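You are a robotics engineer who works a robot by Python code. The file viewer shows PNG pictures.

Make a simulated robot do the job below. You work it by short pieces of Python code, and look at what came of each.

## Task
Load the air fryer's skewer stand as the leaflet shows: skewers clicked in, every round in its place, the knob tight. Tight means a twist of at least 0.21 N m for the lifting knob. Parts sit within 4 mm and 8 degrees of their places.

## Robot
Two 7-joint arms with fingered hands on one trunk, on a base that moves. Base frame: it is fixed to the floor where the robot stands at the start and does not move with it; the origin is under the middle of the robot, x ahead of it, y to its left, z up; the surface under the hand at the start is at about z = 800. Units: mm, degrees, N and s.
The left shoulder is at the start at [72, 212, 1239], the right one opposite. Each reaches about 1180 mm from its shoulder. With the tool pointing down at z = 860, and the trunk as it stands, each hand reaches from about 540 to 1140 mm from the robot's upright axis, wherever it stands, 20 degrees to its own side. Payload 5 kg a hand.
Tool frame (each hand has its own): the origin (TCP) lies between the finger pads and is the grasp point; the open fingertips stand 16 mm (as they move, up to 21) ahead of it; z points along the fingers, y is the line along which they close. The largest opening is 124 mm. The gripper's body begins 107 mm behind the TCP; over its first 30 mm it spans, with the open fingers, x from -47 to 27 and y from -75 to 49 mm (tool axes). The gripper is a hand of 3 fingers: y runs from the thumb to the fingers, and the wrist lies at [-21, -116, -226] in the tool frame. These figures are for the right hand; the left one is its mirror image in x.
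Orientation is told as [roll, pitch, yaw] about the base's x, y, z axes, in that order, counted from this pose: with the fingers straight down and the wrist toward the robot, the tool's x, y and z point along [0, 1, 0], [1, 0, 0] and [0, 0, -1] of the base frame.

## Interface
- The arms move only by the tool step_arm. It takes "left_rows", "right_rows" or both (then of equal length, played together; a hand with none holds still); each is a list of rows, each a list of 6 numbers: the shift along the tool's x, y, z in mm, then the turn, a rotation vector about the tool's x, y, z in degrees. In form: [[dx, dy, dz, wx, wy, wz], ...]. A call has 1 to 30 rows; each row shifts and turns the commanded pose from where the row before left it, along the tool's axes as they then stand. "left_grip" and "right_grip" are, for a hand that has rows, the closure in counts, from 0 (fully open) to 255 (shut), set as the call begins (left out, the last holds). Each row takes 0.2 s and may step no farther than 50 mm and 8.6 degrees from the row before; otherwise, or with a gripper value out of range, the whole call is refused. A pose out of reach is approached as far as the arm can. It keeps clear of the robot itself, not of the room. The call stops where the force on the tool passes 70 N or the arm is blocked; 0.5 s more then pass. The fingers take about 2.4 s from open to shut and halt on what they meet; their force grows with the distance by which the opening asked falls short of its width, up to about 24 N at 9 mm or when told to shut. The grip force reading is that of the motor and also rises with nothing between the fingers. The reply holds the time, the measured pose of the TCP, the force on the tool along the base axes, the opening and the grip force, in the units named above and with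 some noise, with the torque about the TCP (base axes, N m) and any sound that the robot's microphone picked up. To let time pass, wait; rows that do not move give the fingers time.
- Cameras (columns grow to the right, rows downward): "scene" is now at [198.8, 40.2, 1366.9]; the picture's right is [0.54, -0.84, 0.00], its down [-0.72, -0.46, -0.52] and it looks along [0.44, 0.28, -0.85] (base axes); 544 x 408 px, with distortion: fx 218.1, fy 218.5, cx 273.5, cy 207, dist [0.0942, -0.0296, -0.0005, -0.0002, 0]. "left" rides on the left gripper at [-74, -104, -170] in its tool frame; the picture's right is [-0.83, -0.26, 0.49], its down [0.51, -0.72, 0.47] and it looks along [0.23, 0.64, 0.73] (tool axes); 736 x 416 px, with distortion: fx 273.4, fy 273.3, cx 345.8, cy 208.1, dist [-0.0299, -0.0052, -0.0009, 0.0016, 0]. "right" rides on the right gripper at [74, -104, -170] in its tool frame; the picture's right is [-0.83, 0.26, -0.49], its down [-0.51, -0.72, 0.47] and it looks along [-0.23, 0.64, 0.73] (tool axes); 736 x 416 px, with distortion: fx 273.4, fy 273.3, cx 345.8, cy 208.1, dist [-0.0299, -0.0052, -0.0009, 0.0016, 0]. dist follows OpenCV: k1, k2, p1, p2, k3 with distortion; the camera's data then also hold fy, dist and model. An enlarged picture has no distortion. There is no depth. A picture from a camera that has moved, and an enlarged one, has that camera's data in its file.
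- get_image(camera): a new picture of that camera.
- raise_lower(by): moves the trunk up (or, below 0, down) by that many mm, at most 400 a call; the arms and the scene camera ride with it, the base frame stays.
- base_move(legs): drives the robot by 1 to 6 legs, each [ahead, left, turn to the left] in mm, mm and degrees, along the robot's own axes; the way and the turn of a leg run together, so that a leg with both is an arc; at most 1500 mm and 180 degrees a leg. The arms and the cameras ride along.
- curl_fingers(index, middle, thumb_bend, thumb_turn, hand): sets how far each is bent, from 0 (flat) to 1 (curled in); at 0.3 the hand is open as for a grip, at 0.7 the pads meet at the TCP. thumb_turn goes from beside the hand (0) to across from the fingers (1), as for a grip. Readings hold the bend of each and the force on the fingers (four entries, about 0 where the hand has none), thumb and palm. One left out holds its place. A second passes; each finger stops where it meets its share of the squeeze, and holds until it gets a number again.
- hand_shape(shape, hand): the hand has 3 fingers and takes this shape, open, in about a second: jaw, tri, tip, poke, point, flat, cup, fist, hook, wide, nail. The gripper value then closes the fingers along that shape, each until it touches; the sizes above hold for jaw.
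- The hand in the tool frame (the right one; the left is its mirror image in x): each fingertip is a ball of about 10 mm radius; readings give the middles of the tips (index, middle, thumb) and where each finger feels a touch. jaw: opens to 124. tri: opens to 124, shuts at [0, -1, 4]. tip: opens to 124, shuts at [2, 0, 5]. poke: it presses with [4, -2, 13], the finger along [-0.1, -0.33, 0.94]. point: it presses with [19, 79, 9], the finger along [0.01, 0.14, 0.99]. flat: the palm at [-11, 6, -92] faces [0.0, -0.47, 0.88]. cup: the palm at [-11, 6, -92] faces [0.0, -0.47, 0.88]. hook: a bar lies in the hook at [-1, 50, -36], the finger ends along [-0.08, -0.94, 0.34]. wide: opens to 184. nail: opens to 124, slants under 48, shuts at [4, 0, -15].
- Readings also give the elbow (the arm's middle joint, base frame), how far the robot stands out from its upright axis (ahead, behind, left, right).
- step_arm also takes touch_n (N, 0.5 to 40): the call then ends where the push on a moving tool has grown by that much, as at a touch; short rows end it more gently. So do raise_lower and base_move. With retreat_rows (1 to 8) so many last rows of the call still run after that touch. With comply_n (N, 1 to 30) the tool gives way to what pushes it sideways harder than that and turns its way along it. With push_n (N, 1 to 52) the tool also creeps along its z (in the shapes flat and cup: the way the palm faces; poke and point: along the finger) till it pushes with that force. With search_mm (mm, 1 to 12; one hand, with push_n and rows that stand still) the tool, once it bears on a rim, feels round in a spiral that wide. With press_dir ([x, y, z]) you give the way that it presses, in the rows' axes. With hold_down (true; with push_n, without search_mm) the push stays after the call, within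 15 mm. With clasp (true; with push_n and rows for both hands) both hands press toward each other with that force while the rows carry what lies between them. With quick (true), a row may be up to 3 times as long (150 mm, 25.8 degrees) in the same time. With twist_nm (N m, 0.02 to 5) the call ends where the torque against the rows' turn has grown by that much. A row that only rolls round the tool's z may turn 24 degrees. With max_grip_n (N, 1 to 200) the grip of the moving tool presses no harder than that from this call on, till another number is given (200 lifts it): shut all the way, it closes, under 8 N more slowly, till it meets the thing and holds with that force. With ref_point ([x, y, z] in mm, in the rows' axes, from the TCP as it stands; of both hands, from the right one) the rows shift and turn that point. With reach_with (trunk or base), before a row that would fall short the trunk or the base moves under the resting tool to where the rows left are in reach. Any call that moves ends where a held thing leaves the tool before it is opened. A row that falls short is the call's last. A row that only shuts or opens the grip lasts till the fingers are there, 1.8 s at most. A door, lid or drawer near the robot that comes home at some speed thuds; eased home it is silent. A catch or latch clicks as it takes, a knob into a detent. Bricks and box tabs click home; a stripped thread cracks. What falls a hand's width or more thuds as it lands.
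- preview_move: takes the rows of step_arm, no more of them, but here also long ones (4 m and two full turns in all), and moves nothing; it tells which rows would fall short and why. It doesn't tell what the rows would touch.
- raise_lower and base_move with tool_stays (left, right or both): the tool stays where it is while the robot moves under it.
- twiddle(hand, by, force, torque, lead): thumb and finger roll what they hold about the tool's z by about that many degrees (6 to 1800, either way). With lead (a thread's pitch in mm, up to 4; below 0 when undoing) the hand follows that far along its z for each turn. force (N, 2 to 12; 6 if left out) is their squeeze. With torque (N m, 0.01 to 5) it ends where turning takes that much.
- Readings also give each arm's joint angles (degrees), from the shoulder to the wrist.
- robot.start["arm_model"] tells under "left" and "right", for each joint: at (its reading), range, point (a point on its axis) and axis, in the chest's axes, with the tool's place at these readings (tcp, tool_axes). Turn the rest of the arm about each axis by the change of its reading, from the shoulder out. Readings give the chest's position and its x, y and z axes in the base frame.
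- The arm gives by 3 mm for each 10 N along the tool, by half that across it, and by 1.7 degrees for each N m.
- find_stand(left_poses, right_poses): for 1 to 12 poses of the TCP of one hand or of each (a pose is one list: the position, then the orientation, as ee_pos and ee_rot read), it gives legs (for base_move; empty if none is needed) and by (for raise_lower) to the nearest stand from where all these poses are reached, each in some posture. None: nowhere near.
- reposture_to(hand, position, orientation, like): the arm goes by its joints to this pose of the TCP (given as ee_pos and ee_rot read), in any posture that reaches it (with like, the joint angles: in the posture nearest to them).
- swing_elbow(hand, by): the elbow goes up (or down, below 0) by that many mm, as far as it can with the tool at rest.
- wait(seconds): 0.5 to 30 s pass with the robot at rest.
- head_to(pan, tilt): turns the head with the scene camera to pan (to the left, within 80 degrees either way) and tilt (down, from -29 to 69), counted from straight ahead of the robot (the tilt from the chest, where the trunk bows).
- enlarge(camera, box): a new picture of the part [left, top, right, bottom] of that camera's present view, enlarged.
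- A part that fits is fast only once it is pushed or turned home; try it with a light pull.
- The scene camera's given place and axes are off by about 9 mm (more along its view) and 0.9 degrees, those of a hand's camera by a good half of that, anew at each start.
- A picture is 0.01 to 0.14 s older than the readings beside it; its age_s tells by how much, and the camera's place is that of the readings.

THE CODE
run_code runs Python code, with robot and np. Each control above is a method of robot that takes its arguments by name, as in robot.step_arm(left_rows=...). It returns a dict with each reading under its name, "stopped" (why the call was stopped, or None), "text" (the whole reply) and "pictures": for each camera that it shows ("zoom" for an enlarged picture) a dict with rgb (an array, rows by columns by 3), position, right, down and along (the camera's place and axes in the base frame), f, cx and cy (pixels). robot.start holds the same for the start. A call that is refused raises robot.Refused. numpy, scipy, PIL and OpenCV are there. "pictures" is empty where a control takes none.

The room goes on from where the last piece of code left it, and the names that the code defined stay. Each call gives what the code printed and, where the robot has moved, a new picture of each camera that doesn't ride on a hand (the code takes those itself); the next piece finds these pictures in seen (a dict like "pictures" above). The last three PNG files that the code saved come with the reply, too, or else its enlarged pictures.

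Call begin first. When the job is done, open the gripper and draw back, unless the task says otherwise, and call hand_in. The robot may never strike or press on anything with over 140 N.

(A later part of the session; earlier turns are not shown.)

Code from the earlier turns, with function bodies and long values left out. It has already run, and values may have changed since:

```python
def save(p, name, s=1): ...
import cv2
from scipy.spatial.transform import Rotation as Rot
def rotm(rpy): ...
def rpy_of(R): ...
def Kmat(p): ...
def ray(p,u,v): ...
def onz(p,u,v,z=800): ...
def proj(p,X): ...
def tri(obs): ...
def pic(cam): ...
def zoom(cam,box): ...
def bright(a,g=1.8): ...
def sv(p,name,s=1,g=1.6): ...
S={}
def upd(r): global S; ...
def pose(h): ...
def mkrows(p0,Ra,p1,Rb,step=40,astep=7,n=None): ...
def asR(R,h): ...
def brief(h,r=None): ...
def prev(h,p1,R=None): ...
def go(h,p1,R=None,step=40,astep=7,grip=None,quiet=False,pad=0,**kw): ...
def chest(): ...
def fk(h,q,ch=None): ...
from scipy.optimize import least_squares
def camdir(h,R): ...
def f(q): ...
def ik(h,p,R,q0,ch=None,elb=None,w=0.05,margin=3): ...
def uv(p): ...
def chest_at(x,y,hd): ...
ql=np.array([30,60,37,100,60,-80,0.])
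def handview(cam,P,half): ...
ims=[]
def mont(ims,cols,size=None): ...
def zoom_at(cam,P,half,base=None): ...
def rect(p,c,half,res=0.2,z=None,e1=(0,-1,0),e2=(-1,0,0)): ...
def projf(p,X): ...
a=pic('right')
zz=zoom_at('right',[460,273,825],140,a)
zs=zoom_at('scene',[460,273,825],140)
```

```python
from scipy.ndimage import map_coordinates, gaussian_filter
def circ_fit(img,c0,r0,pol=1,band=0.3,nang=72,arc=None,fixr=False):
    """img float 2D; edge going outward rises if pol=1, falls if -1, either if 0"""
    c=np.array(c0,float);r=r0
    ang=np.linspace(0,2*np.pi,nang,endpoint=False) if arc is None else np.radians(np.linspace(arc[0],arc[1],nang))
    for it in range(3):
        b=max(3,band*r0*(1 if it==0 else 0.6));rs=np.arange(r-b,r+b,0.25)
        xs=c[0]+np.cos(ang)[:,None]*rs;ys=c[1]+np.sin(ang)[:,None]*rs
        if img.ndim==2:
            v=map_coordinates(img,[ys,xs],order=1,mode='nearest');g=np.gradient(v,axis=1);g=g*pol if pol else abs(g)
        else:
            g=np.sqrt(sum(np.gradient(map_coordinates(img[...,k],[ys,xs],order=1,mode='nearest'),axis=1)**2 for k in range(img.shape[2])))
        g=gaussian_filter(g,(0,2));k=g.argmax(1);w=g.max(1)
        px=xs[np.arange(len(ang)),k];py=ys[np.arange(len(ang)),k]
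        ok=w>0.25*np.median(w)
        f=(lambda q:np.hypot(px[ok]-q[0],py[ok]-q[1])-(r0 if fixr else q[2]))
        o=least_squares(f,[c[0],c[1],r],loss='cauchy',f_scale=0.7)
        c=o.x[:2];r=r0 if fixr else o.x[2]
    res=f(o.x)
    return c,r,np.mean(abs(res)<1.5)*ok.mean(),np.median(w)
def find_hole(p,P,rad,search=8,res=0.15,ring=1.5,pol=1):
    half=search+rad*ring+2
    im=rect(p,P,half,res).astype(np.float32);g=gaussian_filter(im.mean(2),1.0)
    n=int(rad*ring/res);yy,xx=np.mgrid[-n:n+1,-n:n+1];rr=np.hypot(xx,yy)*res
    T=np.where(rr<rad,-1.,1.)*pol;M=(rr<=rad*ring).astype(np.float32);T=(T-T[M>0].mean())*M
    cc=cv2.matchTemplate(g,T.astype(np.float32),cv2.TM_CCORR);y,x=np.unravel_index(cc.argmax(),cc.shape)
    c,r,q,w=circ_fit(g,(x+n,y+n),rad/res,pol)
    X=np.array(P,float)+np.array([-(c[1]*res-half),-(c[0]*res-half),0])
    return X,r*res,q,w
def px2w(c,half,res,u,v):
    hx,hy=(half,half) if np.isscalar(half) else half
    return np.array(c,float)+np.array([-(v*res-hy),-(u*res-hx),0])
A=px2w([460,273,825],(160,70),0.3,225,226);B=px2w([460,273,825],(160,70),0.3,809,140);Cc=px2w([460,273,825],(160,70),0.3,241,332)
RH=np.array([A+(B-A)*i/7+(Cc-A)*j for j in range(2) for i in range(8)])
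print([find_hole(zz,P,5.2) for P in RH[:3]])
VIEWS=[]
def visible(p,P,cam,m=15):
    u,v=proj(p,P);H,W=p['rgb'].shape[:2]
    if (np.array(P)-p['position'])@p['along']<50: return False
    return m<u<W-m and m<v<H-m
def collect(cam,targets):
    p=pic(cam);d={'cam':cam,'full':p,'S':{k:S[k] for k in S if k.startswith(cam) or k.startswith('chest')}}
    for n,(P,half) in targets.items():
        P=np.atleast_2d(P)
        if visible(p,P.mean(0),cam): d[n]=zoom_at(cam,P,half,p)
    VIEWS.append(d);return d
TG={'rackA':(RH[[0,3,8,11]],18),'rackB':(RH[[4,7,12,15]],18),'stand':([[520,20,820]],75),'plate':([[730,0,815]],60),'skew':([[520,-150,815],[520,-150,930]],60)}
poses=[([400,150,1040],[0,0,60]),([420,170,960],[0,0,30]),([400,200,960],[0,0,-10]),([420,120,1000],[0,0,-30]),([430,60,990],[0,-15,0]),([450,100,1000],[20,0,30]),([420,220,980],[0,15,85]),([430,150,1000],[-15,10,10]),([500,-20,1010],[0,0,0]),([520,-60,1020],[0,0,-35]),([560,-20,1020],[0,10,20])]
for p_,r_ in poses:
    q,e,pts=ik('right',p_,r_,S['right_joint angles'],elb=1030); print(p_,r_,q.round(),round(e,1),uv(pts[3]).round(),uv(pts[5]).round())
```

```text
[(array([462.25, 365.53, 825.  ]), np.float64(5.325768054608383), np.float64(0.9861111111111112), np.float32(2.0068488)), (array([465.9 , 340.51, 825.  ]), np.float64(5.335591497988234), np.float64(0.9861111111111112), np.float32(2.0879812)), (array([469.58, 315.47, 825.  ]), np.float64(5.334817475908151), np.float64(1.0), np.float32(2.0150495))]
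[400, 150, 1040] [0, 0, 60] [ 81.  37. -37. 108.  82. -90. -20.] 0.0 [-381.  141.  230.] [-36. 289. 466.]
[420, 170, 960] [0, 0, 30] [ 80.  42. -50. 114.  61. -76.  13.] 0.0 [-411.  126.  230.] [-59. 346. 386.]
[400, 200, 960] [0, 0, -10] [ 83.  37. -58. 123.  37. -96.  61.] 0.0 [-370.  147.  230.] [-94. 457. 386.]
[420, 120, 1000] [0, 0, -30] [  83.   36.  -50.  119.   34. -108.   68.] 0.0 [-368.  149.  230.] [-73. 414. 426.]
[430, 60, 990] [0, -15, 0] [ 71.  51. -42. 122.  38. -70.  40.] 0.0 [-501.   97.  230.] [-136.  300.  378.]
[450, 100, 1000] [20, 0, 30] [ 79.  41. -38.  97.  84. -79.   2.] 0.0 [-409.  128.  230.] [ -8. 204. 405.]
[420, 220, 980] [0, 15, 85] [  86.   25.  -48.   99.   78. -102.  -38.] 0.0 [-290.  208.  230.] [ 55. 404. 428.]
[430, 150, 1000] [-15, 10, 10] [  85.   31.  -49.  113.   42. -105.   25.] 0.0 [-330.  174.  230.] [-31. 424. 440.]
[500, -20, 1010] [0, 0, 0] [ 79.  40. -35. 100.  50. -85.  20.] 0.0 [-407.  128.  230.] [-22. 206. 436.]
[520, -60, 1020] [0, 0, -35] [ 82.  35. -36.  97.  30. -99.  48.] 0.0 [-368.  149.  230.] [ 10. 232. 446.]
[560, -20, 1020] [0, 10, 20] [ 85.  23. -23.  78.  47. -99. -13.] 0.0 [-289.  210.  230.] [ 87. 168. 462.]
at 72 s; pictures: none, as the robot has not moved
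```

```python
def guard(minv=115):
    d=uv(S['right_elbow'])[1]
    if d<minv:
        upd(robot.swing_elbow(hand='right',by=-float(min(120,(minv-d)*1.5+30)))); print('elbow swung',d,'->',uv(S['right_elbow'])[1])
def settle(t=0.5): return upd(robot.wait(seconds=t))
for p_,r_ in poses:
    go('right',p_,r_,quiet=True); guard(); settle(); brief('right'); print('   wall',uv(S['right_elbow'])[1].round())
    collect('right',TG)
sv(mont([bright(v['full']['rgb'],1.5) for v in VIEWS],3,size=300),'a.png',g=1)
```

```text
right t 73.1 pos [401.0, 149.3, 1039.3] rot [-0.3, 0.2, 59.8] F [-0.5, 0.1, -0.5] T [-0.02, -0.02, 0.0] w 27.7 ff 0.1 elb [32.6, -152.7, 1031.0] stop None 
   wall 138.0
right t 75.1 pos [420.3, 171.9, 961.2] rot [0.1, -0.5, 29.9] F [0.4, -0.1, 0.1] T [-0.02, -0.02, 0.0] w 27.7 ff 0.1 elb [10.5, -139.5, 983.3] stop None 
   wall 154.0
right t 77.1 pos [398.1, 200.0, 959.2] rot [0.0, 0.2, -9.8] F [0.0, 0.3, -0.4] T [-0.02, -0.02, 0.0] w 27.7 ff 0.0 elb [37.3, -92.6, 957.6] stop None 
   wall 197.0
right t 78.7 pos [419.6, 117.2, 1000.1] rot [-0.4, 0.1, -30.2] F [0.0, -0.3, 0.1] T [-0.02, 0.0, -0.02] w 27.7 ff 0.0 elb [49.9, -106.9, 981.4] stop None 
   wall 182.0
right t 80.7 pos [433.1, 59.4, 990.2] rot [0.3, -15.1, -0.1] F [0.0, 0.0, 0.5] T [0.03, 0.01, 0.03] w 27.8 ff 0.0 elb [-68.8, -185.2, 990.4] stop None 
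   wall 118.0
right t 82.8 pos [449.2, 101.0, 999.6] rot [19.7, 0.0, 30.2] F [-0.8, 0.1, 0.0] T [0.0, 0.01, 0.01] w 27.8 ff 0.1 elb [11.8, -159.9, 1017.8] stop None 
   wall 134.0
right t 85.5 pos [418.9, 220.6, 981.6] rot [-0.1, 15.1, 85.1] F [0.3, -0.2, 0.2] T [0.0, 0.0, 0.03] w 27.8 ff 0.0 elb [120.1, -91.5, 1054.9] stop None 
   wall 188.0
right t 88.6 pos [430.8, 149.6, 999.7] rot [-14.6, 9.9, 10.3] F [0.0, -0.1, -0.6] T [0.03, -0.01, 0.0] w 27.8 ff 0.1 elb [80.2, -125.9, 1049.5] stop None 
   wall 159.0
elbow swung 113.49428077625636 -> 132.67668156079452
right t 91.6 pos [496.8, -21.2, 1010.6] rot [-0.6, 0.2, -0.2] F [0.1, -0.4, 0.4] T [0.0, -0.01, -0.01] w 27.8 ff 0.1 elb [13.2, -160.7, 1025.6] stop None 
   wall 133.0
right t 93.5 pos [522.9, -57.6, 1018.3] rot [0.4, 0.3, -35.1] F [0.2, -0.2, 0.0] T [0.01, -0.01, -0.02] w 27.8 ff 0.1 elb [50.1, -134.0, 1024.8] stop None 
   wall 155.0
right t 96.0 pos [558.7, -22.2, 1021.2] rot [-0.5, 9.7, 20.0] F [0.4, 0.6, 0.2] T [0.0, 0.0, 0.0] w 27.8 ff 0.2 elb [101.4, -121.4, 1069.0] stop None 
   wall 161.0
at 96 s; pictures: scene, a.png
```

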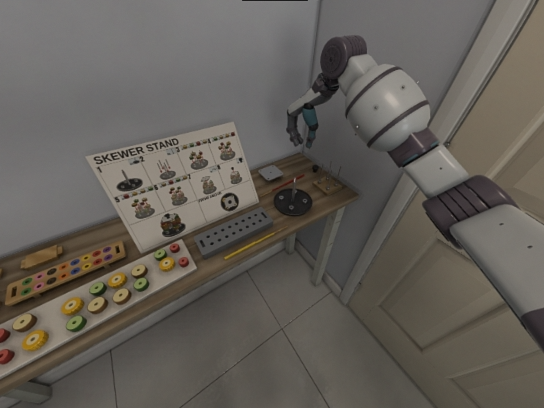

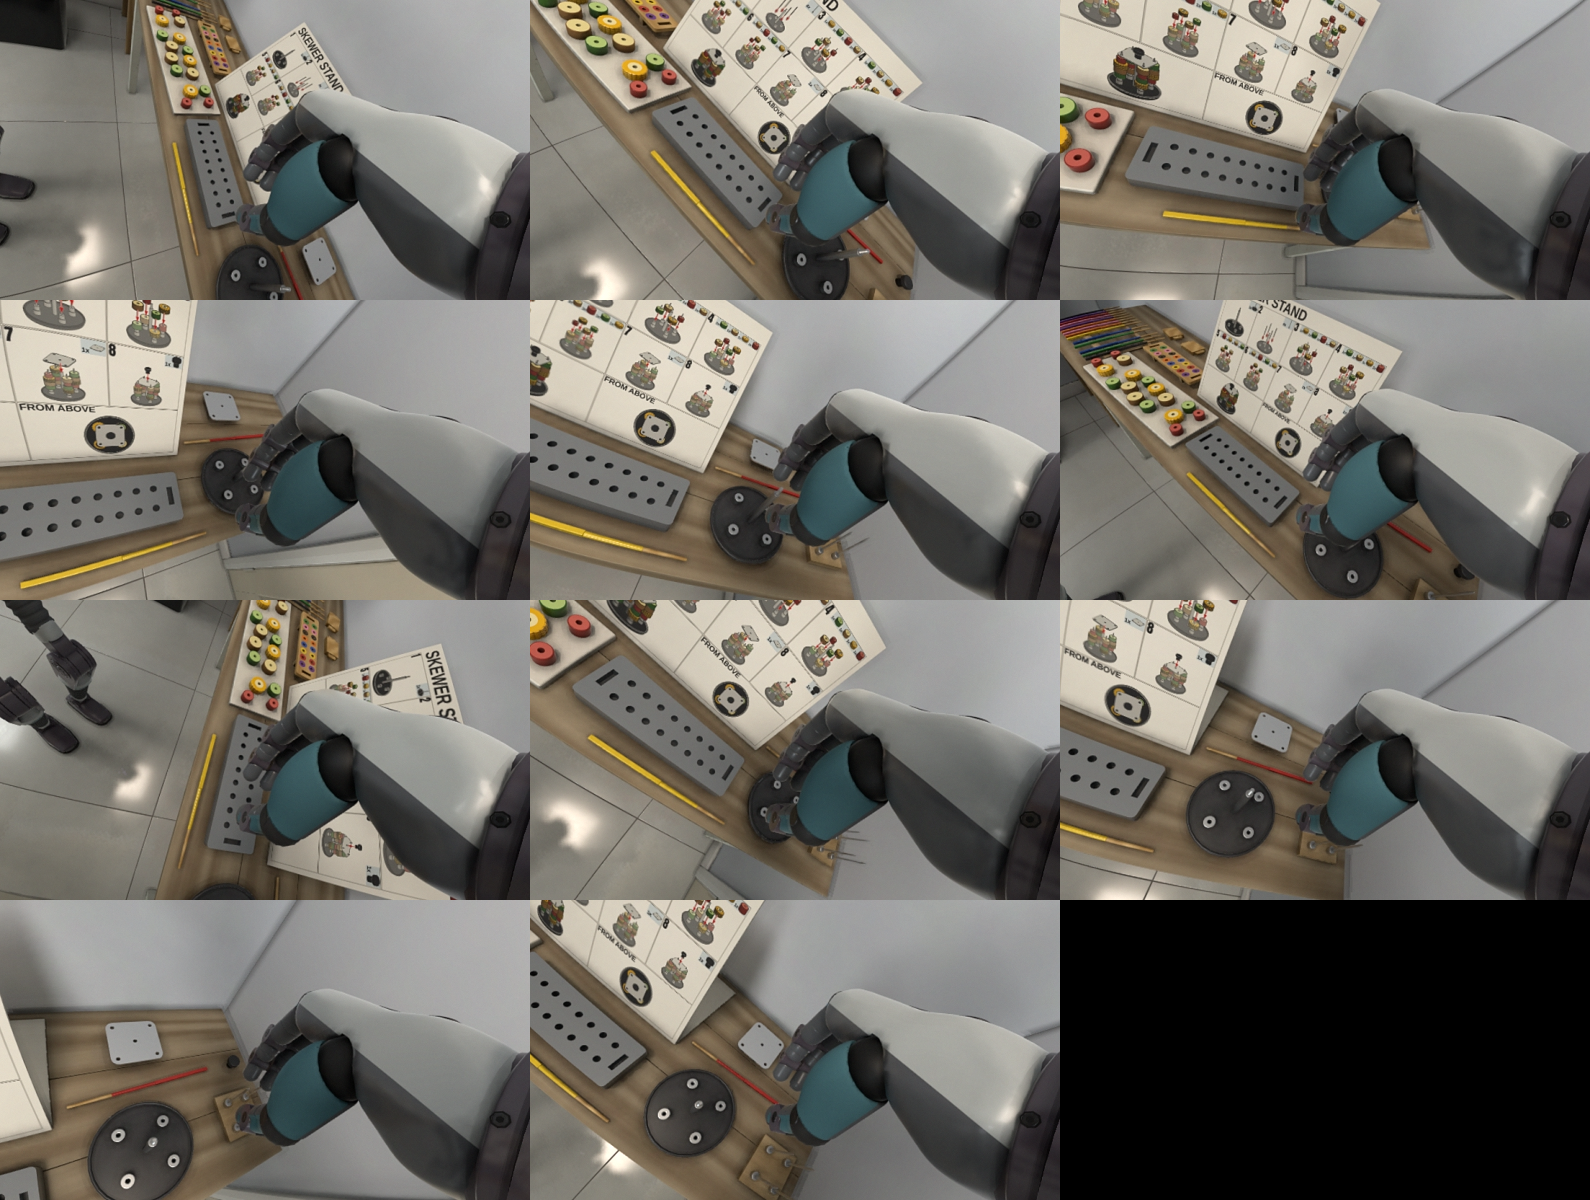

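```python
v=VIEWS[9];w=VIEWS[8]
sv(mont([rect(v['stand'],[520,20,822],100,0.4),rect(w['stand'],[520,20,822],100,0.4),rect(v['plate'],[730,0,818],100,0.4),rect(w['plate'],[730,0,818],100,0.4)],2),'a.png')
```

```text
at 96 s; pictures: a.png
```

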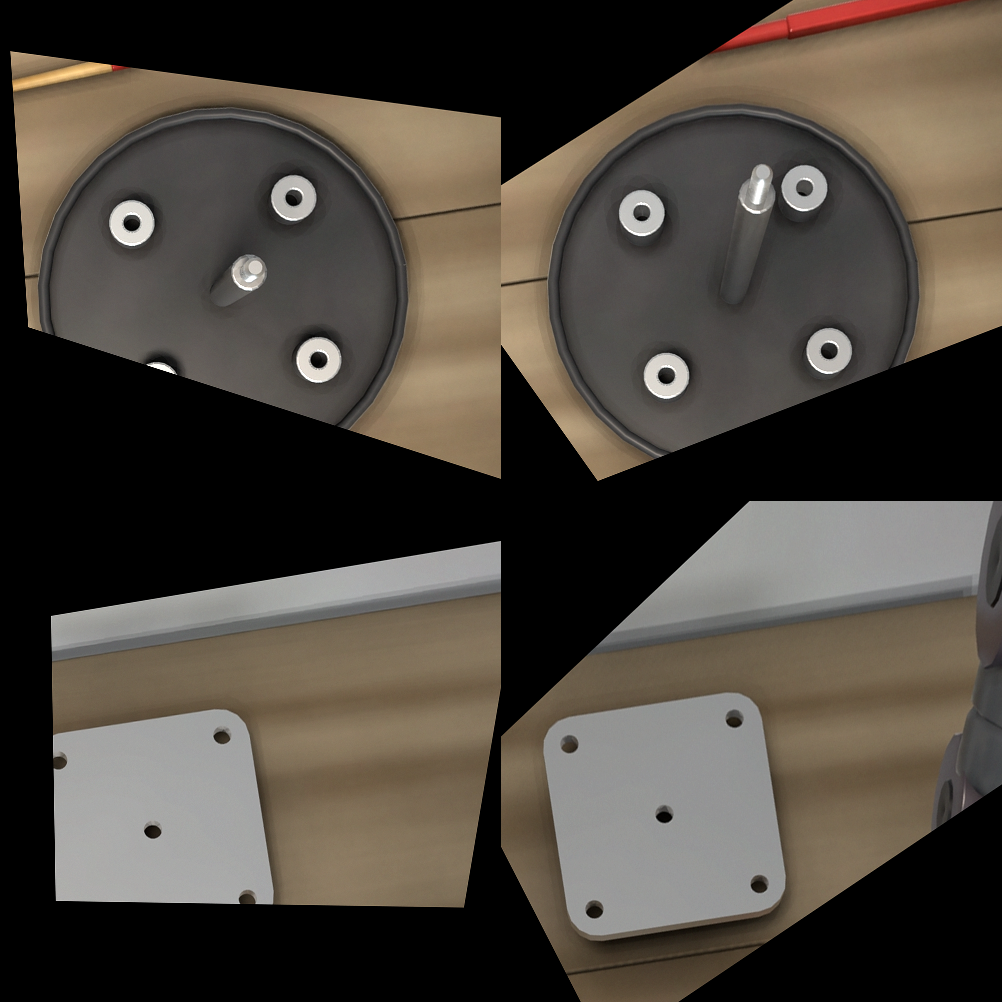

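```python
SO=np.array([px2w([520,20,822],100,0.4,u-501,v_) for u,v_ in [(666,375),(641,212),(804,187),(829,350)]]) # FL BL BR FR
PH=np.array([px2w([730,0,818],100,0.4,u-501,v_-501) for u,v_ in [(594,909),(569,744),(734,718),(759,884),(664,814)]])
PTS=np.vstack([RH,SO,PH]); RAD=[5.25]*16+[3.5]*4+[3.7]*5
KEY=['rackA' if i%8<4 else 'rackB' for i in range(16)]+['stand']*4+['plate']*5
OFF={'right':np.zeros(6),'left':np.zeros(6),'scene':np.zeros(6)}
def corr(p,cam=None,off=None):
    cam=cam or p['cam'];o=OFF[cam] if off is None else off
    src=p.get('raw',p)
    Rc=np.stack([src['right'],src['down'],src['along']],1);Rn=Rc@Rot.from_rotvec(o[:3],degrees=True).as_matrix()
    q=dict(src);q['raw']=src;q['cam']=cam;q['position']=src['position']+Rc@o[3:6];q['right'],q['down'],q['along']=Rn.T
    return q
def detect(views,search=8):
    obs=[]
    for k,v in enumerate(views):
        for i,P in enumerate(PTS):
            if KEY[i] not in v: continue
            p=corr(v[KEY[i]],v['cam'])
            u_,v_=projf(p,P[None])[0];H,W=p['rgb'].shape[:2];m=12*p['f']/np.linalg.norm(P-p['position'])
            if not(m<u_<W-m and m<v_<H-m): continue
            try: X,r,q,w=find_hole(p,P,RAD[i],search)
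            except Exception as e: continue
            if q>0.8 and abs(r-RAD[i])<0.6 and w>0.6:
                obs.append((k,i,projf(p,X[None])[0],r))
    return obs
def bundle(views,obs,cams,pv=0.0):
    npt=len(PTS)
    def f(x,raw=False):
        P=x[:npt*3].reshape(-1,3);out=[];cache={}
        for k,i,uv_,r in obs:
            cam=views[k]['cam']
            if (k,KEY[i]) not in cache:
                o=x[npt*3+6*cams.index(cam):][:6] if cam in cams else OFF[cam]
                cache[k,KEY[i]]=corr(views[k][KEY[i]],cam,o)
            p=cache[k,KEY[i]]
            out.append((projf(p,P[i][None])[0]-uv_)/p['f']*300)
        if raw: return np.array(out)
        o=x[npt*3:].reshape(-1,6)
        return np.r_[np.ravel(out),(o[:,:3]/1.0).ravel()*0.2,(o[:,3:]/6).ravel()*0.2,(x[:npt*3]-PTS.ravel())*0.001]
    x0=np.r_[PTS.ravel(),np.concatenate([OFF[c] for c in cams])]
    o=least_squares(f,x0,loss='soft_l1',f_scale=0.3)
    return o.x[:npt*3].reshape(-1,3),{c:o.x[npt*3+6*j:][:6] for j,c in enumerate(cams)},f(o.x,True)
for it in range(2):
    obs=detect(VIEWS,8 if it==0 else 4); print(len(obs))
    PTS,of,res=bundle(VIEWS,obs,['right']); OFF.update(of); print(of,np.sqrt((res**2).mean()))
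for k in range(len(VIEWS)):
    m=[j for j,o in enumerate(obs) if o[0]==k]; print(k,len(m),res[m].mean(0),res[m].std(0))
print(PTS)
for i in (0,16,20): print(np.mean([o[3] for o in obs if o[1]==i]))
```

```text
191
{'right': array([-0.29,  0.29,  0.17, -3.33, -3.5 ,  2.86])} 0.6761825721294731
191
{'right': array([-0.28,  0.26,  0.17, -3.19, -3.34,  3.05])} 0.6793248684766056
0 21 [0.01 0.07] [0.15 0.22]
1 17 [0.47 0.64] [0.08 0.11]
2 17 [-0.04 -0.04] [0.09 0.12]
3 23 [ 0.2 -0.4] [0.13 0.27]
4 22 [-1.05 -1.17] [0.62 0.25]
5 19 [-0.14 -0.09] [0.22 0.19]
6 11 [ 0.31 -0.92] [0.09 0.15]
7 19 [-0.2   0.34] [0.07 0.11]
8 16 [-1.45  0.81] [0.71 0.35]
9 3 [ 1.01 -0.5 ] [0.22 0.07]
10 23 [0.71 0.14] [0.5  0.18]
[[460.99 367.28 826.24]
 [464.41 342.52 826.39]
 [467.84 317.74 826.49]
 [471.27 292.97 826.58]
 [475.35 268.27 825.71]
 [478.77 243.41 825.86]
 [482.19 218.65 826.09]
 [485.64 193.82 826.17]
 [429.54 363.14 825.87]
 [432.73 338.15 826.24]
 [436.15 313.35 826.34]
 [439.58 288.55 826.43]
 [443.03 263.64 826.7 ]
 [447.   239.   825.76]
 [450.42 214.14 825.9 ]
 [453.85 189.28 826.03]
 [471.56  56.34 821.86]
 [534.85  66.72 824.5 ]
 [544.39   2.53 824.6 ]
 [479.93  -7.51 823.83]
 [661.85  64.41 824.  ]
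 [729.12  72.16 821.03]
 [736.5    8.95 824.36]
 [671.72  -0.16 824.94]
 [699.43  36.55 824.36]]
5.410689370558117
3.338680449075275
3.50802180634145
at 96 s; pictures: none, as the robot has not moved
```

```python
for k in range(5):
    if k>=2: settle()
    z=corr(zoom_at('right',PTS[16:20],15))
    print(z['raw']['position'],z['raw']['along']*100,[find_hole(z,PTS[i],3.4,4)[0][:2] for i in (16,17,18,19)],S['right_ee_pos'],S['right_ee_rot'],S['right_joint angles'])
for v in VIEWS:
    s=v['S'];p=v['full'];R=rotm(s['right_ee_rot'])
    ch=(np.array(s['chest position']),np.array(s['chest axes']).T)
    pf,Rf,_=fk('right',s['right_joint angles'],ch)
    print(R.T@(p['position']-s['right_ee_pos']),R.T@p['along']*100,pf-s['right_ee_pos'],s['chest position'])
```

```text
[ 465.2   24.5 1207.2] [ 55.82  -5.   -82.81] [array([470.79,  57.58]), array([534.94,  66.81]), array([544.37,   2.61]), array([480.19,  -6.91])] [558.7, -22.2, 1021.2] [-0.5, 9.7, 20.0] [89.8, 30.8, -36.9, 78.3, 58.4, -91.5, -7.4]
[ 465.2   24.5 1207.2] [ 55.82  -5.   -82.81] [array([470.79,  57.58]), array([534.93,  66.81]), array([544.37,   2.61]), array([480.18,  -6.91])] [558.7, -22.2, 1021.2] [-0.5, 9.7, 20.0] [89.8, 30.8, -36.9, 78.3, 58.4, -91.5, -7.4]
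[ 465.1   24.5 1207.2] [ 55.83  -5.02 -82.81] [array([470.79,  57.57]), array([534.92,  66.8 ]), array([544.35,   2.6 ]), array([480.18,  -6.89])] [558.6, -22.2, 1021.2] [-0.5, 9.7, 20.0] [89.8, 30.8, -36.9, 78.3, 58.4, -91.5, -7.3]
[ 465.1   24.5 1207.2] [ 55.83  -5.03 -82.81] [array([470.81,  57.6 ]), array([534.94,  66.84]), array([544.37,   2.63]), array([480.22,  -6.86])] [558.6, -22.3, 1021.2] [-0.5, 9.7, 19.9] [89.8, 30.8, -36.9, 78.3, 58.4, -91.5, -7.3]
[ 465.1   24.4 1207.2] [ 55.83  -5.02 -82.81] [array([470.82,  57.53]), array([534.93,  66.77]), array([544.38,   2.56]), array([480.21,  -6.92])] [558.6, -22.3, 1021.3] [-0.5, 9.7, 19.9] [89.8, 30.8, -36.9, 78.3, 58.4, -91.5, -7.3]
[  75.07 -104.06 -172.63] [-23.32  64.24  73.  ] [-1.32 -0.02  0.65] [-177.6, 410.2, 1248.4]
[  73.8  -104.47 -171.59] [-23.15  64.32  72.98] [-0.77  0.32  0.7 ] [-177.5, 410.3, 1248.4]
[  74.15 -102.41 -171.84] [-23.41  64.    73.19] [0.31 0.49 0.67] [-177.5, 410.4, 1248.3]
[  74.38 -102.83 -171.84] [-23.18  64.01  73.25] [-0.05  0.35  0.41] [-177.9, 410.2, 1248.3]
[  74.45 -104.9  -171.78] [-23.39  64.07  73.12] [-2.19  1.77 -0.45] [-177.9, 410.1, 1248.2]
[  74.6  -103.87 -170.43] [-23.18  64.33  72.98] [-1.15  0.38 -0.38] [-177.6, 410.2, 1248.2]
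[  72.47 -104.1  -170.49] [-23.18  64.24  73.05] [ 0.32  0.82 -0.73] [-177.9, 410.4, 1248.6]
[  75.41 -102.76 -171.68] [-23.27  64.03  73.19] [-1.38  2.16 -1.51] [-177.9, 410.2, 1248.4]
[  74.44 -101.77 -172.93] [-23.13  64.21  73.09] [-0.26  1.97  0.76] [-177.9, 410.1, 1248.0]
[  73.78 -105.45 -171.74] [-23.    64.2   73.14] [-2.03  0.18  0.31] [-177.8, 410.2, 1248.0]
[  74.37 -102.2  -171.88] [-23.15  63.97  73.28] [-0.3   0.54 -0.23] [-177.8, 410.2, 1248.3]
at 98 s; pictures: scene, 187_zoom.png, 190_zoom.png, 193_zoom.png
```

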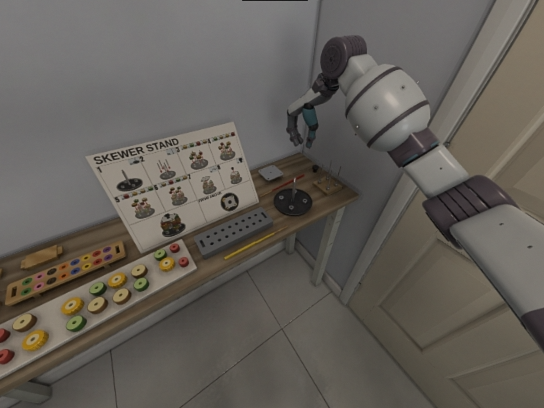

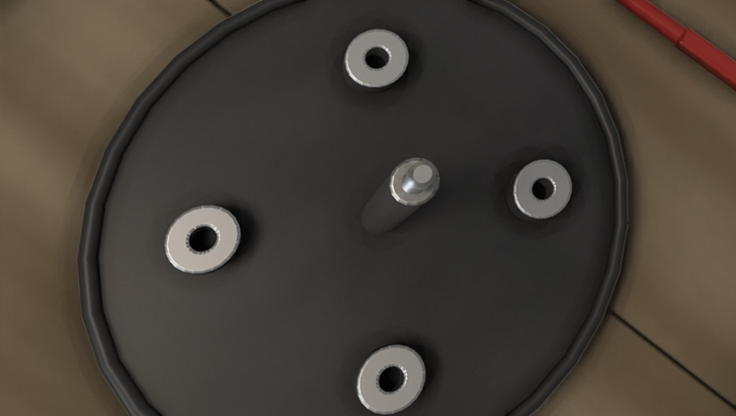

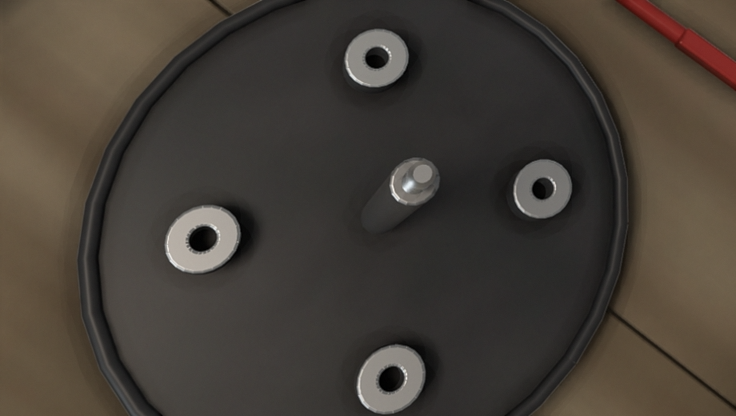

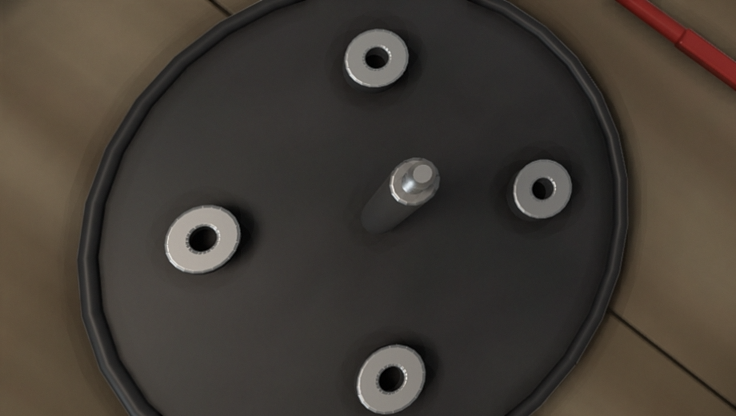

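```python
def mount(views):
    ts=[];Rs=[]
    for v in views:
        h=v['cam'];s=v['S'];p=v['full'];R=rotm(s[h+'_ee_rot'])
        ts.append(R.T@(p['position']-s[h+'_ee_pos']));Rs.append(R.T@np.stack([p['right'],p['down'],p['along']],1))
    return np.mean(ts,0),Rot.from_matrix(np.array(Rs)).mean().as_matrix()
MT={'right':mount(VIEWS)};print(MT)
def reposed(v,mode):
    h=v['cam'];s=v['S']
    if mode=='tcp': p,R=np.array(s[h+'_ee_pos']),rotm(s[h+'_ee_rot'])
    else: p,R,_=fk(h,s[h+'_joint angles'],(np.array(s['chest position']),np.array(s['chest axes']).T))
    t,Rm=MT[h];out=dict(v)
    for k in v:
        if isinstance(v[k],dict) and 'rgb' in v[k]:
            q=dict(v[k]);q['position']=p+R@t;q['right'],q['down'],q['along']=(R@Rm).T;out[k]=q
    return out
print([ (np.abs(v['rackB']['along']-v['full']['along']).max()) for v in VIEWS if 'rackB' in v])
for mode in ('tcp','fk'):
    Vs=[reposed(v,mode) for v in VIEWS]
    P_,of,res=bundle(Vs,obs,['right']);print(mode,of,np.sqrt((res**2).mean()))
    for k in range(len(VIEWS)):
        m=[j for j,o in enumerate(obs) if o[0]==k]; print('  ',k,len(m),res[m].mean(0),res[m].std(0))
    print(P_[16:])
```

```text
{'right': (array([  74.27, -103.53, -171.71]), array([[-0.83, -0.51, -0.23],
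       [ 0.26, -0.72,  0.64],
       [-0.49,  0.47,  0.73]]))}
[np.float64(0.0), np.float64(0.0), np.float64(0.0), np.float64(0.0), np.float64(0.0), np.float64(0.0), np.float64(0.0), np.float64(0.0), np.float64(0.0), np.float64(0.0)]
tcp {'right': array([-0.07,  0.27,  0.25, -1.98, -2.86,  0.4 ])} 0.6681085578467059
   0 21 [ 0.02 -0.17] [0.1  0.13]
   1 17 [0.28 0.69] [0.08 0.14]
   2 17 [ 0.67 -0.02] [0.39 0.13]
   3 23 [ 0.06 -0.25] [0.09 0.18]
   4 22 [-1.    0.14] [0.71 0.2 ]
   5 19 [-1.21 -0.5 ] [0.3  0.24]
   6 11 [0.45 0.05] [0.09 0.21]
   7 19 [-0.69  0.33] [0.13 0.15]
   8 16 [-0.18 -1.22] [0.11 0.44]
   9 3 [1.1  0.55] [0.19 0.14]
   10 23 [0.84 0.35] [0.63 0.25]
[[470.7   56.28 824.78]
 [535.37  65.95 825.09]
 [544.92   1.29 825.39]
 [480.19  -8.36 824.91]
 [661.54  64.05 826.56]
 [727.63  73.04 825.18]
 [735.71   8.88 826.42]
 [671.2   -0.56 826.16]
 [698.64  36.44 826.42]]
fk {'right': array([-0.14, -0.24,  0.5 ,  0.04,  0.1 ,  6.82])} 0.36491842401652635
   0 21 [-0.04 -0.16] [0.16 0.14]
   1 17 [0.17 0.94] [0.05 0.14]
   2 17 [0.27 0.05] [0.13 0.08]
   3 23 [-0.44  0.02] [0.15 0.09]
   4 22 [0.01 0.09] [0.26 0.12]
   5 19 [-0.3  -0.43] [0.13 0.15]
   6 11 [-0.37 -0.1 ] [0.09 0.15]
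   7 19 [ 0.5  -0.35] [0.08 0.12]
   8 16 [0.4  0.47] [0.29 0.17]
   9 3 [-0.39 -0.09] [0.11 0.03]
   10 23 [-0.03 -0.08] [0.12 0.14]
[[470.3   56.39 820.28]
 [534.47  65.57 820.29]
 [543.82   1.01 819.71]
 [479.48  -8.13 820.47]
 [660.8   63.81 821.49]
 [725.65  73.48 820.82]
 [734.92   8.95 820.37]
 [669.76  -0.32 821.65]
 [698.03  36.4  820.63]]
at 98 s; pictures: none, as the robot has not moved
```

```python
go('right',[470,-80,1060],[0,0,0]); guard()
upd(robot.step_arm(left_rows=[[0]*6]*2,left_grip=170))
TG['stand']=([[507,29,820]],75);TG['plate']=([[698,36,820]],60)
TG['b1']=([[400,490,825]],85);TG['b2']=([[385,630,825]],85);TG['b3']=([[365,780,825]],85)
lposes=[([380,850,1020],[0,0,10]),([360,700,980],[0,0,0]),([380,580,980],[0,0,20]),([400,450,980],[0,0,0]),([420,400,960],[0,0,-40]),([430,350,1000],[0,0,35]),([420,380,1000],[-15,-10,0]),([420,300,980],[15,10,-20]),([420,300,1000],[0,0,-75]),([470,190,1030],[0,0,0])]
for p_,r_ in lposes:
    q,e,pts=ik('left',p_,r_,ql,elb=1150); print(p_,r_,q.round(),round(e,1),pts[3].round())
```

```text
right t 98.9 pos [471.4, -78.4, 1058.7] rot [0.3, 0.3, 0.0] F [-0.2, -0.6, -0.8] T [0.0, 0.03, 0.02] w 27.8 ff 0.1 elb [-6.9, -186.1, 1041.4] stop None ["right joints allow a turn about the tool's z of: [160.0, -180.0]"]
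elbow swung 109.91558311154839 -> 140.06499339898232
[380, 850, 1020] [0, 0, 10] [-32.  68.  68. 132.  59. -77.  47.] 0.0 [-104. 1082. 1150.]
[360, 700, 980] [0, 0, 0] [-11.  76.  39. 141.  53. -78.  58.] 7.8 [ -14. 1073. 1150.]
[380, 580, 980] [0, 0, 20] [  84.   70.  -59.  141.   46. -104.   95.] 3.2 [ 177.  990. 1150.]
[400, 450, 980] [0, 0, 0] [ 97.  57. -73. 136.  45. -97.  86.] 0.0 [ 260.  910. 1150.]
[420, 400, 960] [0, 0, -40] [ 96.  59. -73. 128.  55. -68.  46.] 0.0 [ 250.  922. 1150.]
[430, 350, 1000] [0, 0, 35] [ 119.   35.  -94.  119.   62. -112.  129.] 0.5 [ 358.  742. 1249.]
[420, 380, 1000] [-15, -10, 0] [ 98.  56. -77. 137.  33. -85.  98.] 0.0 [ 268.  900. 1150.]
[420, 300, 980] [15, 10, -20] [ 104.   33.  -77.  117.   52. -104.   64.] 0.0 [ 353.  727. 1150.]
[420, 300, 1000] [0, 0, -75] [100.  48. -71. 116.  78. -64.   7.] 0.0 [ 307.  842. 1150.]
[470, 190, 1030] [0, 0, 0] [ 104.   23.  -73.  107.   44. -105.   86.] 0.0 [ 367.  641. 1150.]
at 102 s; pictures: scene
```

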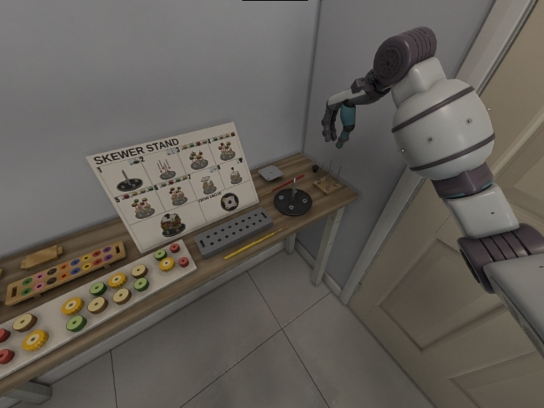

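```python
lposes=[([420,850,1020],[0,0,5]),([430,700,1000],[0,0,0]),([440,580,980],[0,0,-10]),([440,450,980],[0,0,0]),([420,400,960],[0,0,-40]),([450,350,980],[0,-10,25]),([430,380,1000],[-15,-10,0]),([420,300,980],[15,10,-20]),([420,300,1000],[0,0,-75]),([470,220,1030],[0,0,0])]
n0=len(VIEWS)
for p_,r_ in lposes:
    go('left',p_,r_,quiet=True); settle(); brief('left')
    collect('left',TG)
sv(mont([bright(v['full']['rgb'],1.5) for v in VIEWS[n0:]],3,size=300),'a.png',g=1)
```

```text
left t 104.1 pos [422.1, 850.4, 1019.1] rot [0.1, -0.3, 5.0] F [0.1, 0.6, 0.0] T [0.0, -0.01, 0.01] w 42.2 ff 0.1 elb [-76.6, 1085.5, 1202.8] stop None 
left t 105.9 pos [429.3, 698.5, 1001.9] rot [-0.1, 0.1, 0.4] F [0.4, -0.4, 0.6] T [0.02, 0.0, -0.02] w 42.2 ff 0.0 elb [37.5, 1065.7, 1231.8] stop None 
left t 107.9 pos [437.9, 580.3, 979.6] rot [-0.1, 0.1, -10.2] F [-0.1, -0.4, 1.0] T [0.02, -0.02, 0.01] w 42.2 ff 0.0 elb [143.4, 1015.1, 1263.3] stop None 
left t 109.7 pos [437.4, 450.5, 980.2] rot [-0.2, 0.3, -0.1] F [-0.7, 0.7, 0.0] T [-0.02, -0.01, -0.01] w 42.2 ff 0.2 elb [268.8, 898.6, 1305.9] stop None 
left t 111.9 pos [423.3, 399.6, 959.9] rot [0.2, 0.0, -40.0] F [0.5, 0.5, -0.1] T [0.03, -0.02, 0.02] w 42.2 ff 0.0 elb [263.7, 908.5, 1301.6] stop None 
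left t 115.0 pos [451.6, 351.1, 979.9] rot [0.1, -10.1, 25.0] F [0.6, -0.1, 0.6] T [0.01, -0.01, -0.01] w 42.2 ff 0.1 elb [356.1, 728.7, 1304.7] stop None 
left t 116.9 pos [426.2, 380.4, 1000.8] rot [-15.0, -10.2, 0.2] F [0.5, 0.1, -0.8] T [-0.02, 0.0, -0.02] w 42.2 ff 0.1 elb [281.6, 885.9, 1305.4] stop None 
left t 119.2 pos [420.8, 300.6, 979.2] rot [15.0, 10.1, -20.3] F [-0.7, -0.7, -1.0] T [-0.01, -0.02, 0.03] w 42.2 ff 0.0 elb [358.1, 728.7, 1302.8] stop None 
left t 122.6 pos [421.3, 300.6, 999.4] rot [0.1, 0.0, -74.8] F [-0.9, -0.2, -0.7] T [-0.02, -0.01, 0.0] w 42.2 ff 0.0 elb [306.3, 840.0, 1306.3] stop None 
left t 125.7 pos [460.6, 233.1, 1024.9] rot [0.0, 0.1, -13.2] F [-0.4, -0.6, 0.3] T [-0.04, 0.0, 0.0] w 42.2 ff 0.1 elb [362.6, 724.9, 1256.2] stop None
at 126 s; pictures: scene, a.png
```

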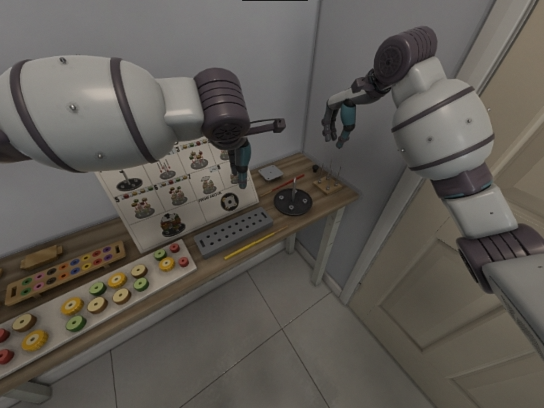

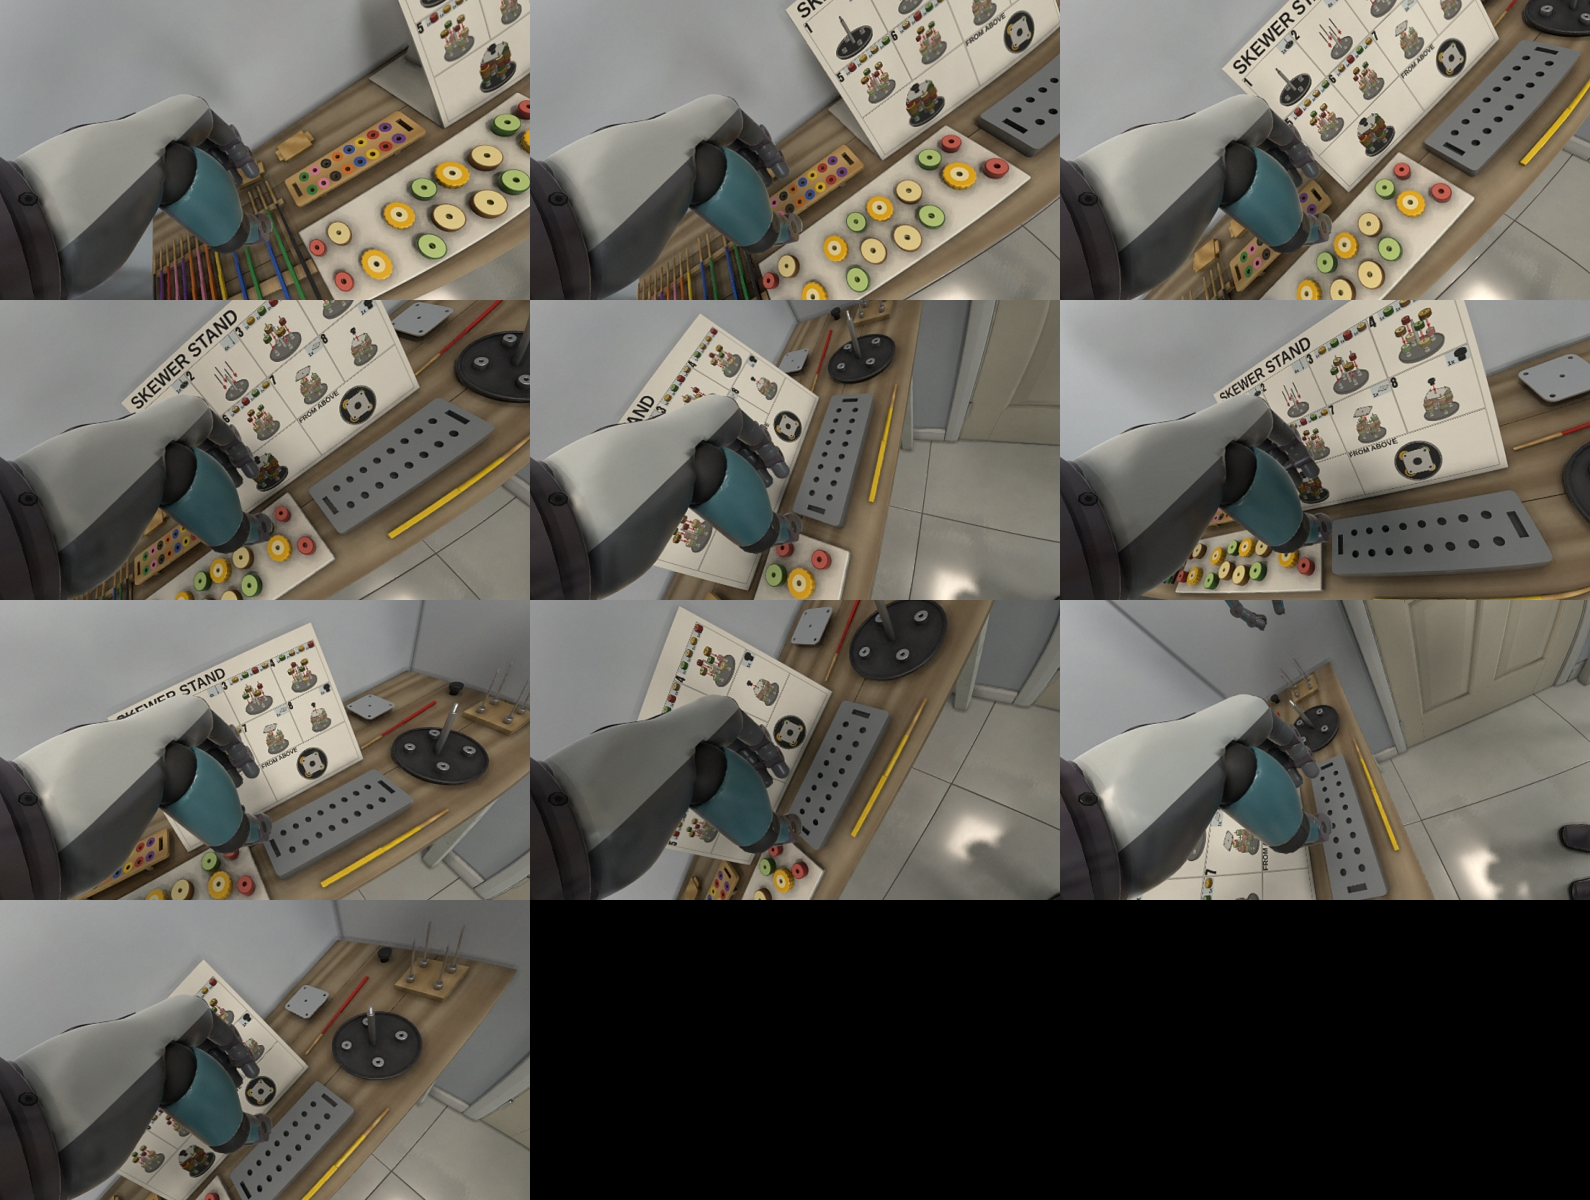

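```python
_go=go
def go(h,p1,R=None,quiet=False,**kw):
    r=_go(h,p1,R,quiet=True,**kw)
    if (not quiet and not r['stopped']) or 'out of reach' in r['text']: brief(h,r)
    return r
MT['left']=mount([v for v in VIEWS if v['cam']=='left']);print(MT['left'][0])
collect('scene',{k:TG[k] for k in('rackA','rackB','stand','plate')})
VF=[reposed(v,'fk') if v['cam']!='scene' else v for v in VIEWS]
OFF['right']=np.array([-0.14,-0.24,0.5,0.04,0.1,6.82]);OFF['left']=np.zeros(6)
PTS=P_.copy()
def bundle2(views,obs,st=0.6,sr=0.06):
    npt=len(PTS);cams=['right','left'];nv=len(views)
    grp={}
    for k,i,uv_,r in obs: grp.setdefault((k,KEY[i]),[]).append((i,uv_))
    grp={g:(np.array([a for a,b in l]),np.array([b for a,b in l])) for g,l in grp.items()}
    def f(x,raw=False):
        P=x[:npt*3].reshape(-1,3);o=x[npt*3:npt*3+12].reshape(2,6);d=x[npt*3+12:].reshape(nv,6);out=[]
        for (k,key),(ii,uvs) in grp.items():
            cam=views[k]['cam'];p=corr(views[k][key],cam,(o[cams.index(cam)] if cam in cams else 0)+d[k])
            out.append((projf(p,P[ii])-uvs)/p['f']*np.linalg.norm(P[ii]-p['position'],axis=1)[:,None])
        out=np.vstack(out)
        if raw: return out
        sg=np.array([[sr]*3+[st]*3 if v['cam']!='scene' else [1]*3+[10]*3 for v in views])
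        return np.r_[out.ravel()/0.1,(o[:,:3]/0.6).ravel(),(o[:,3:]/5).ravel(),(d/sg).ravel(),(x[:npt*3]-PTS.ravel())*0.01]
    x0=np.r_[PTS.ravel(),OFF['right'],OFF['left'],np.zeros(nv*6)]
    o=least_squares(f,x0,loss='soft_l1',f_scale=2,max_nfev=30);x=o.x
    return x[:npt*3].reshape(-1,3),x[npt*3:npt*3+12].reshape(2,6),x[npt*3+12:].reshape(nv,6),f(x,True)
obs=detect(VF,10);print(len(obs),[sum(o[0]==k for o in obs) for k in range(len(VF))])
PTS,o_,D,res=bundle2(VF,obs);OFF['right'],OFF['left']=o_;OFF['scene']=D[-1]
print(o_,res.std(),np.abs(res).max());print(D);print(PTS)
```

```text
[ -74.2  -103.34 -169.88]
388 [21, 17, 17, 23, 22, 18, 11, 19, 16, 3, 23, 0, 7, 16, 22, 20, 18, 25, 24, 18, 24, 24]
[[-0.1  -0.12  0.36 -1.32  0.18  7.63]
 [ 0.01 -0.45  0.05 -2.31 -4.8   1.66]] 0.08594137101699922 1.1168825699325942
[[ 0.02  0.01  0.01 -0.06  0.35  0.07]
 [-0.12  0.06  0.07  0.34  0.7  -0.06]
 [-0.02  0.   -0.02  0.62  0.05  0.5 ]
 [-0.07 -0.11 -0.05 -0.17 -0.58  0.75]
 [ 0.01  0.05  0.01 -0.27  0.01 -0.5 ]
 [ 0.06 -0.03  0.    0.09 -0.01 -0.16]
 [-0.04 -0.   -0.01 -0.13  0.18 -0.73]
 [ 0.07  0.11 -0.02  0.1  -0.22  0.21]
 [-0.01  0.01 -0.02 -0.53  0.06  0.5 ]
 [ 0.02 -0.19  0.03 -0.32 -0.09 -0.13]
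 [ 0.06  0.02  0.02 -0.76 -0.34  0.29]
 [-0.    0.   -0.   -0.    0.    0.  ]
 [ 0.06  0.18 -0.12  0.7  -0.81 -0.2 ]
 [ 0.12  0.13 -0.04  1.35 -1.63 -0.29]
 [-0.05 -0.09 -0.11 -0.5  -0.44 -1.45]
 [ 0.01 -0.3   0.12 -0.55 -1.15  1.21]
 [-0.02  0.05 -0.01 -0.27  0.29  0.09]
 [ 0.05 -0.    0.1  -0.31  0.44 -0.66]
 [-0.09  0.02  0.02 -1.08 -1.01  0.21]
 [-0.02 -0.07  0.09 -0.7  -0.99  1.96]
 [-0.06 -0.01 -0.03 -0.47  1.28  0.59]
 [ 0.01 -0.36  0.13 -2.59  2.4  -6.94]]
[[460.3  365.19 825.49]
 [463.75 340.58 825.46]
 [467.21 315.96 825.42]
 [470.65 291.34 825.39]
 [474.15 266.76 825.24]
 [477.62 242.16 825.14]
 [481.09 217.56 825.05]
 [484.56 192.94 824.96]
 [428.78 360.73 825.56]
 [432.26 336.15 825.44]
 [435.71 311.53 825.41]
 [439.18 286.94 825.3 ]
 [442.65 262.35 825.21]
 [446.12 237.74 825.12]
 [449.58 213.13 825.02]
 [453.05 188.52 824.93]
 [470.6   56.83 820.38]
 [534.66  66.27 820.34]
 [544.18   2.17 820.1 ]
 [480.09  -7.25 820.  ]
 [660.69  64.63 821.04]
 [724.94  74.   820.94]
 [734.34   9.96 820.7 ]
 [670.29   0.52 820.67]
 [697.51  37.29 820.88]]
at 126 s; pictures: 282_zoom.png, 283_zoom.png, 284_zoom.png
```

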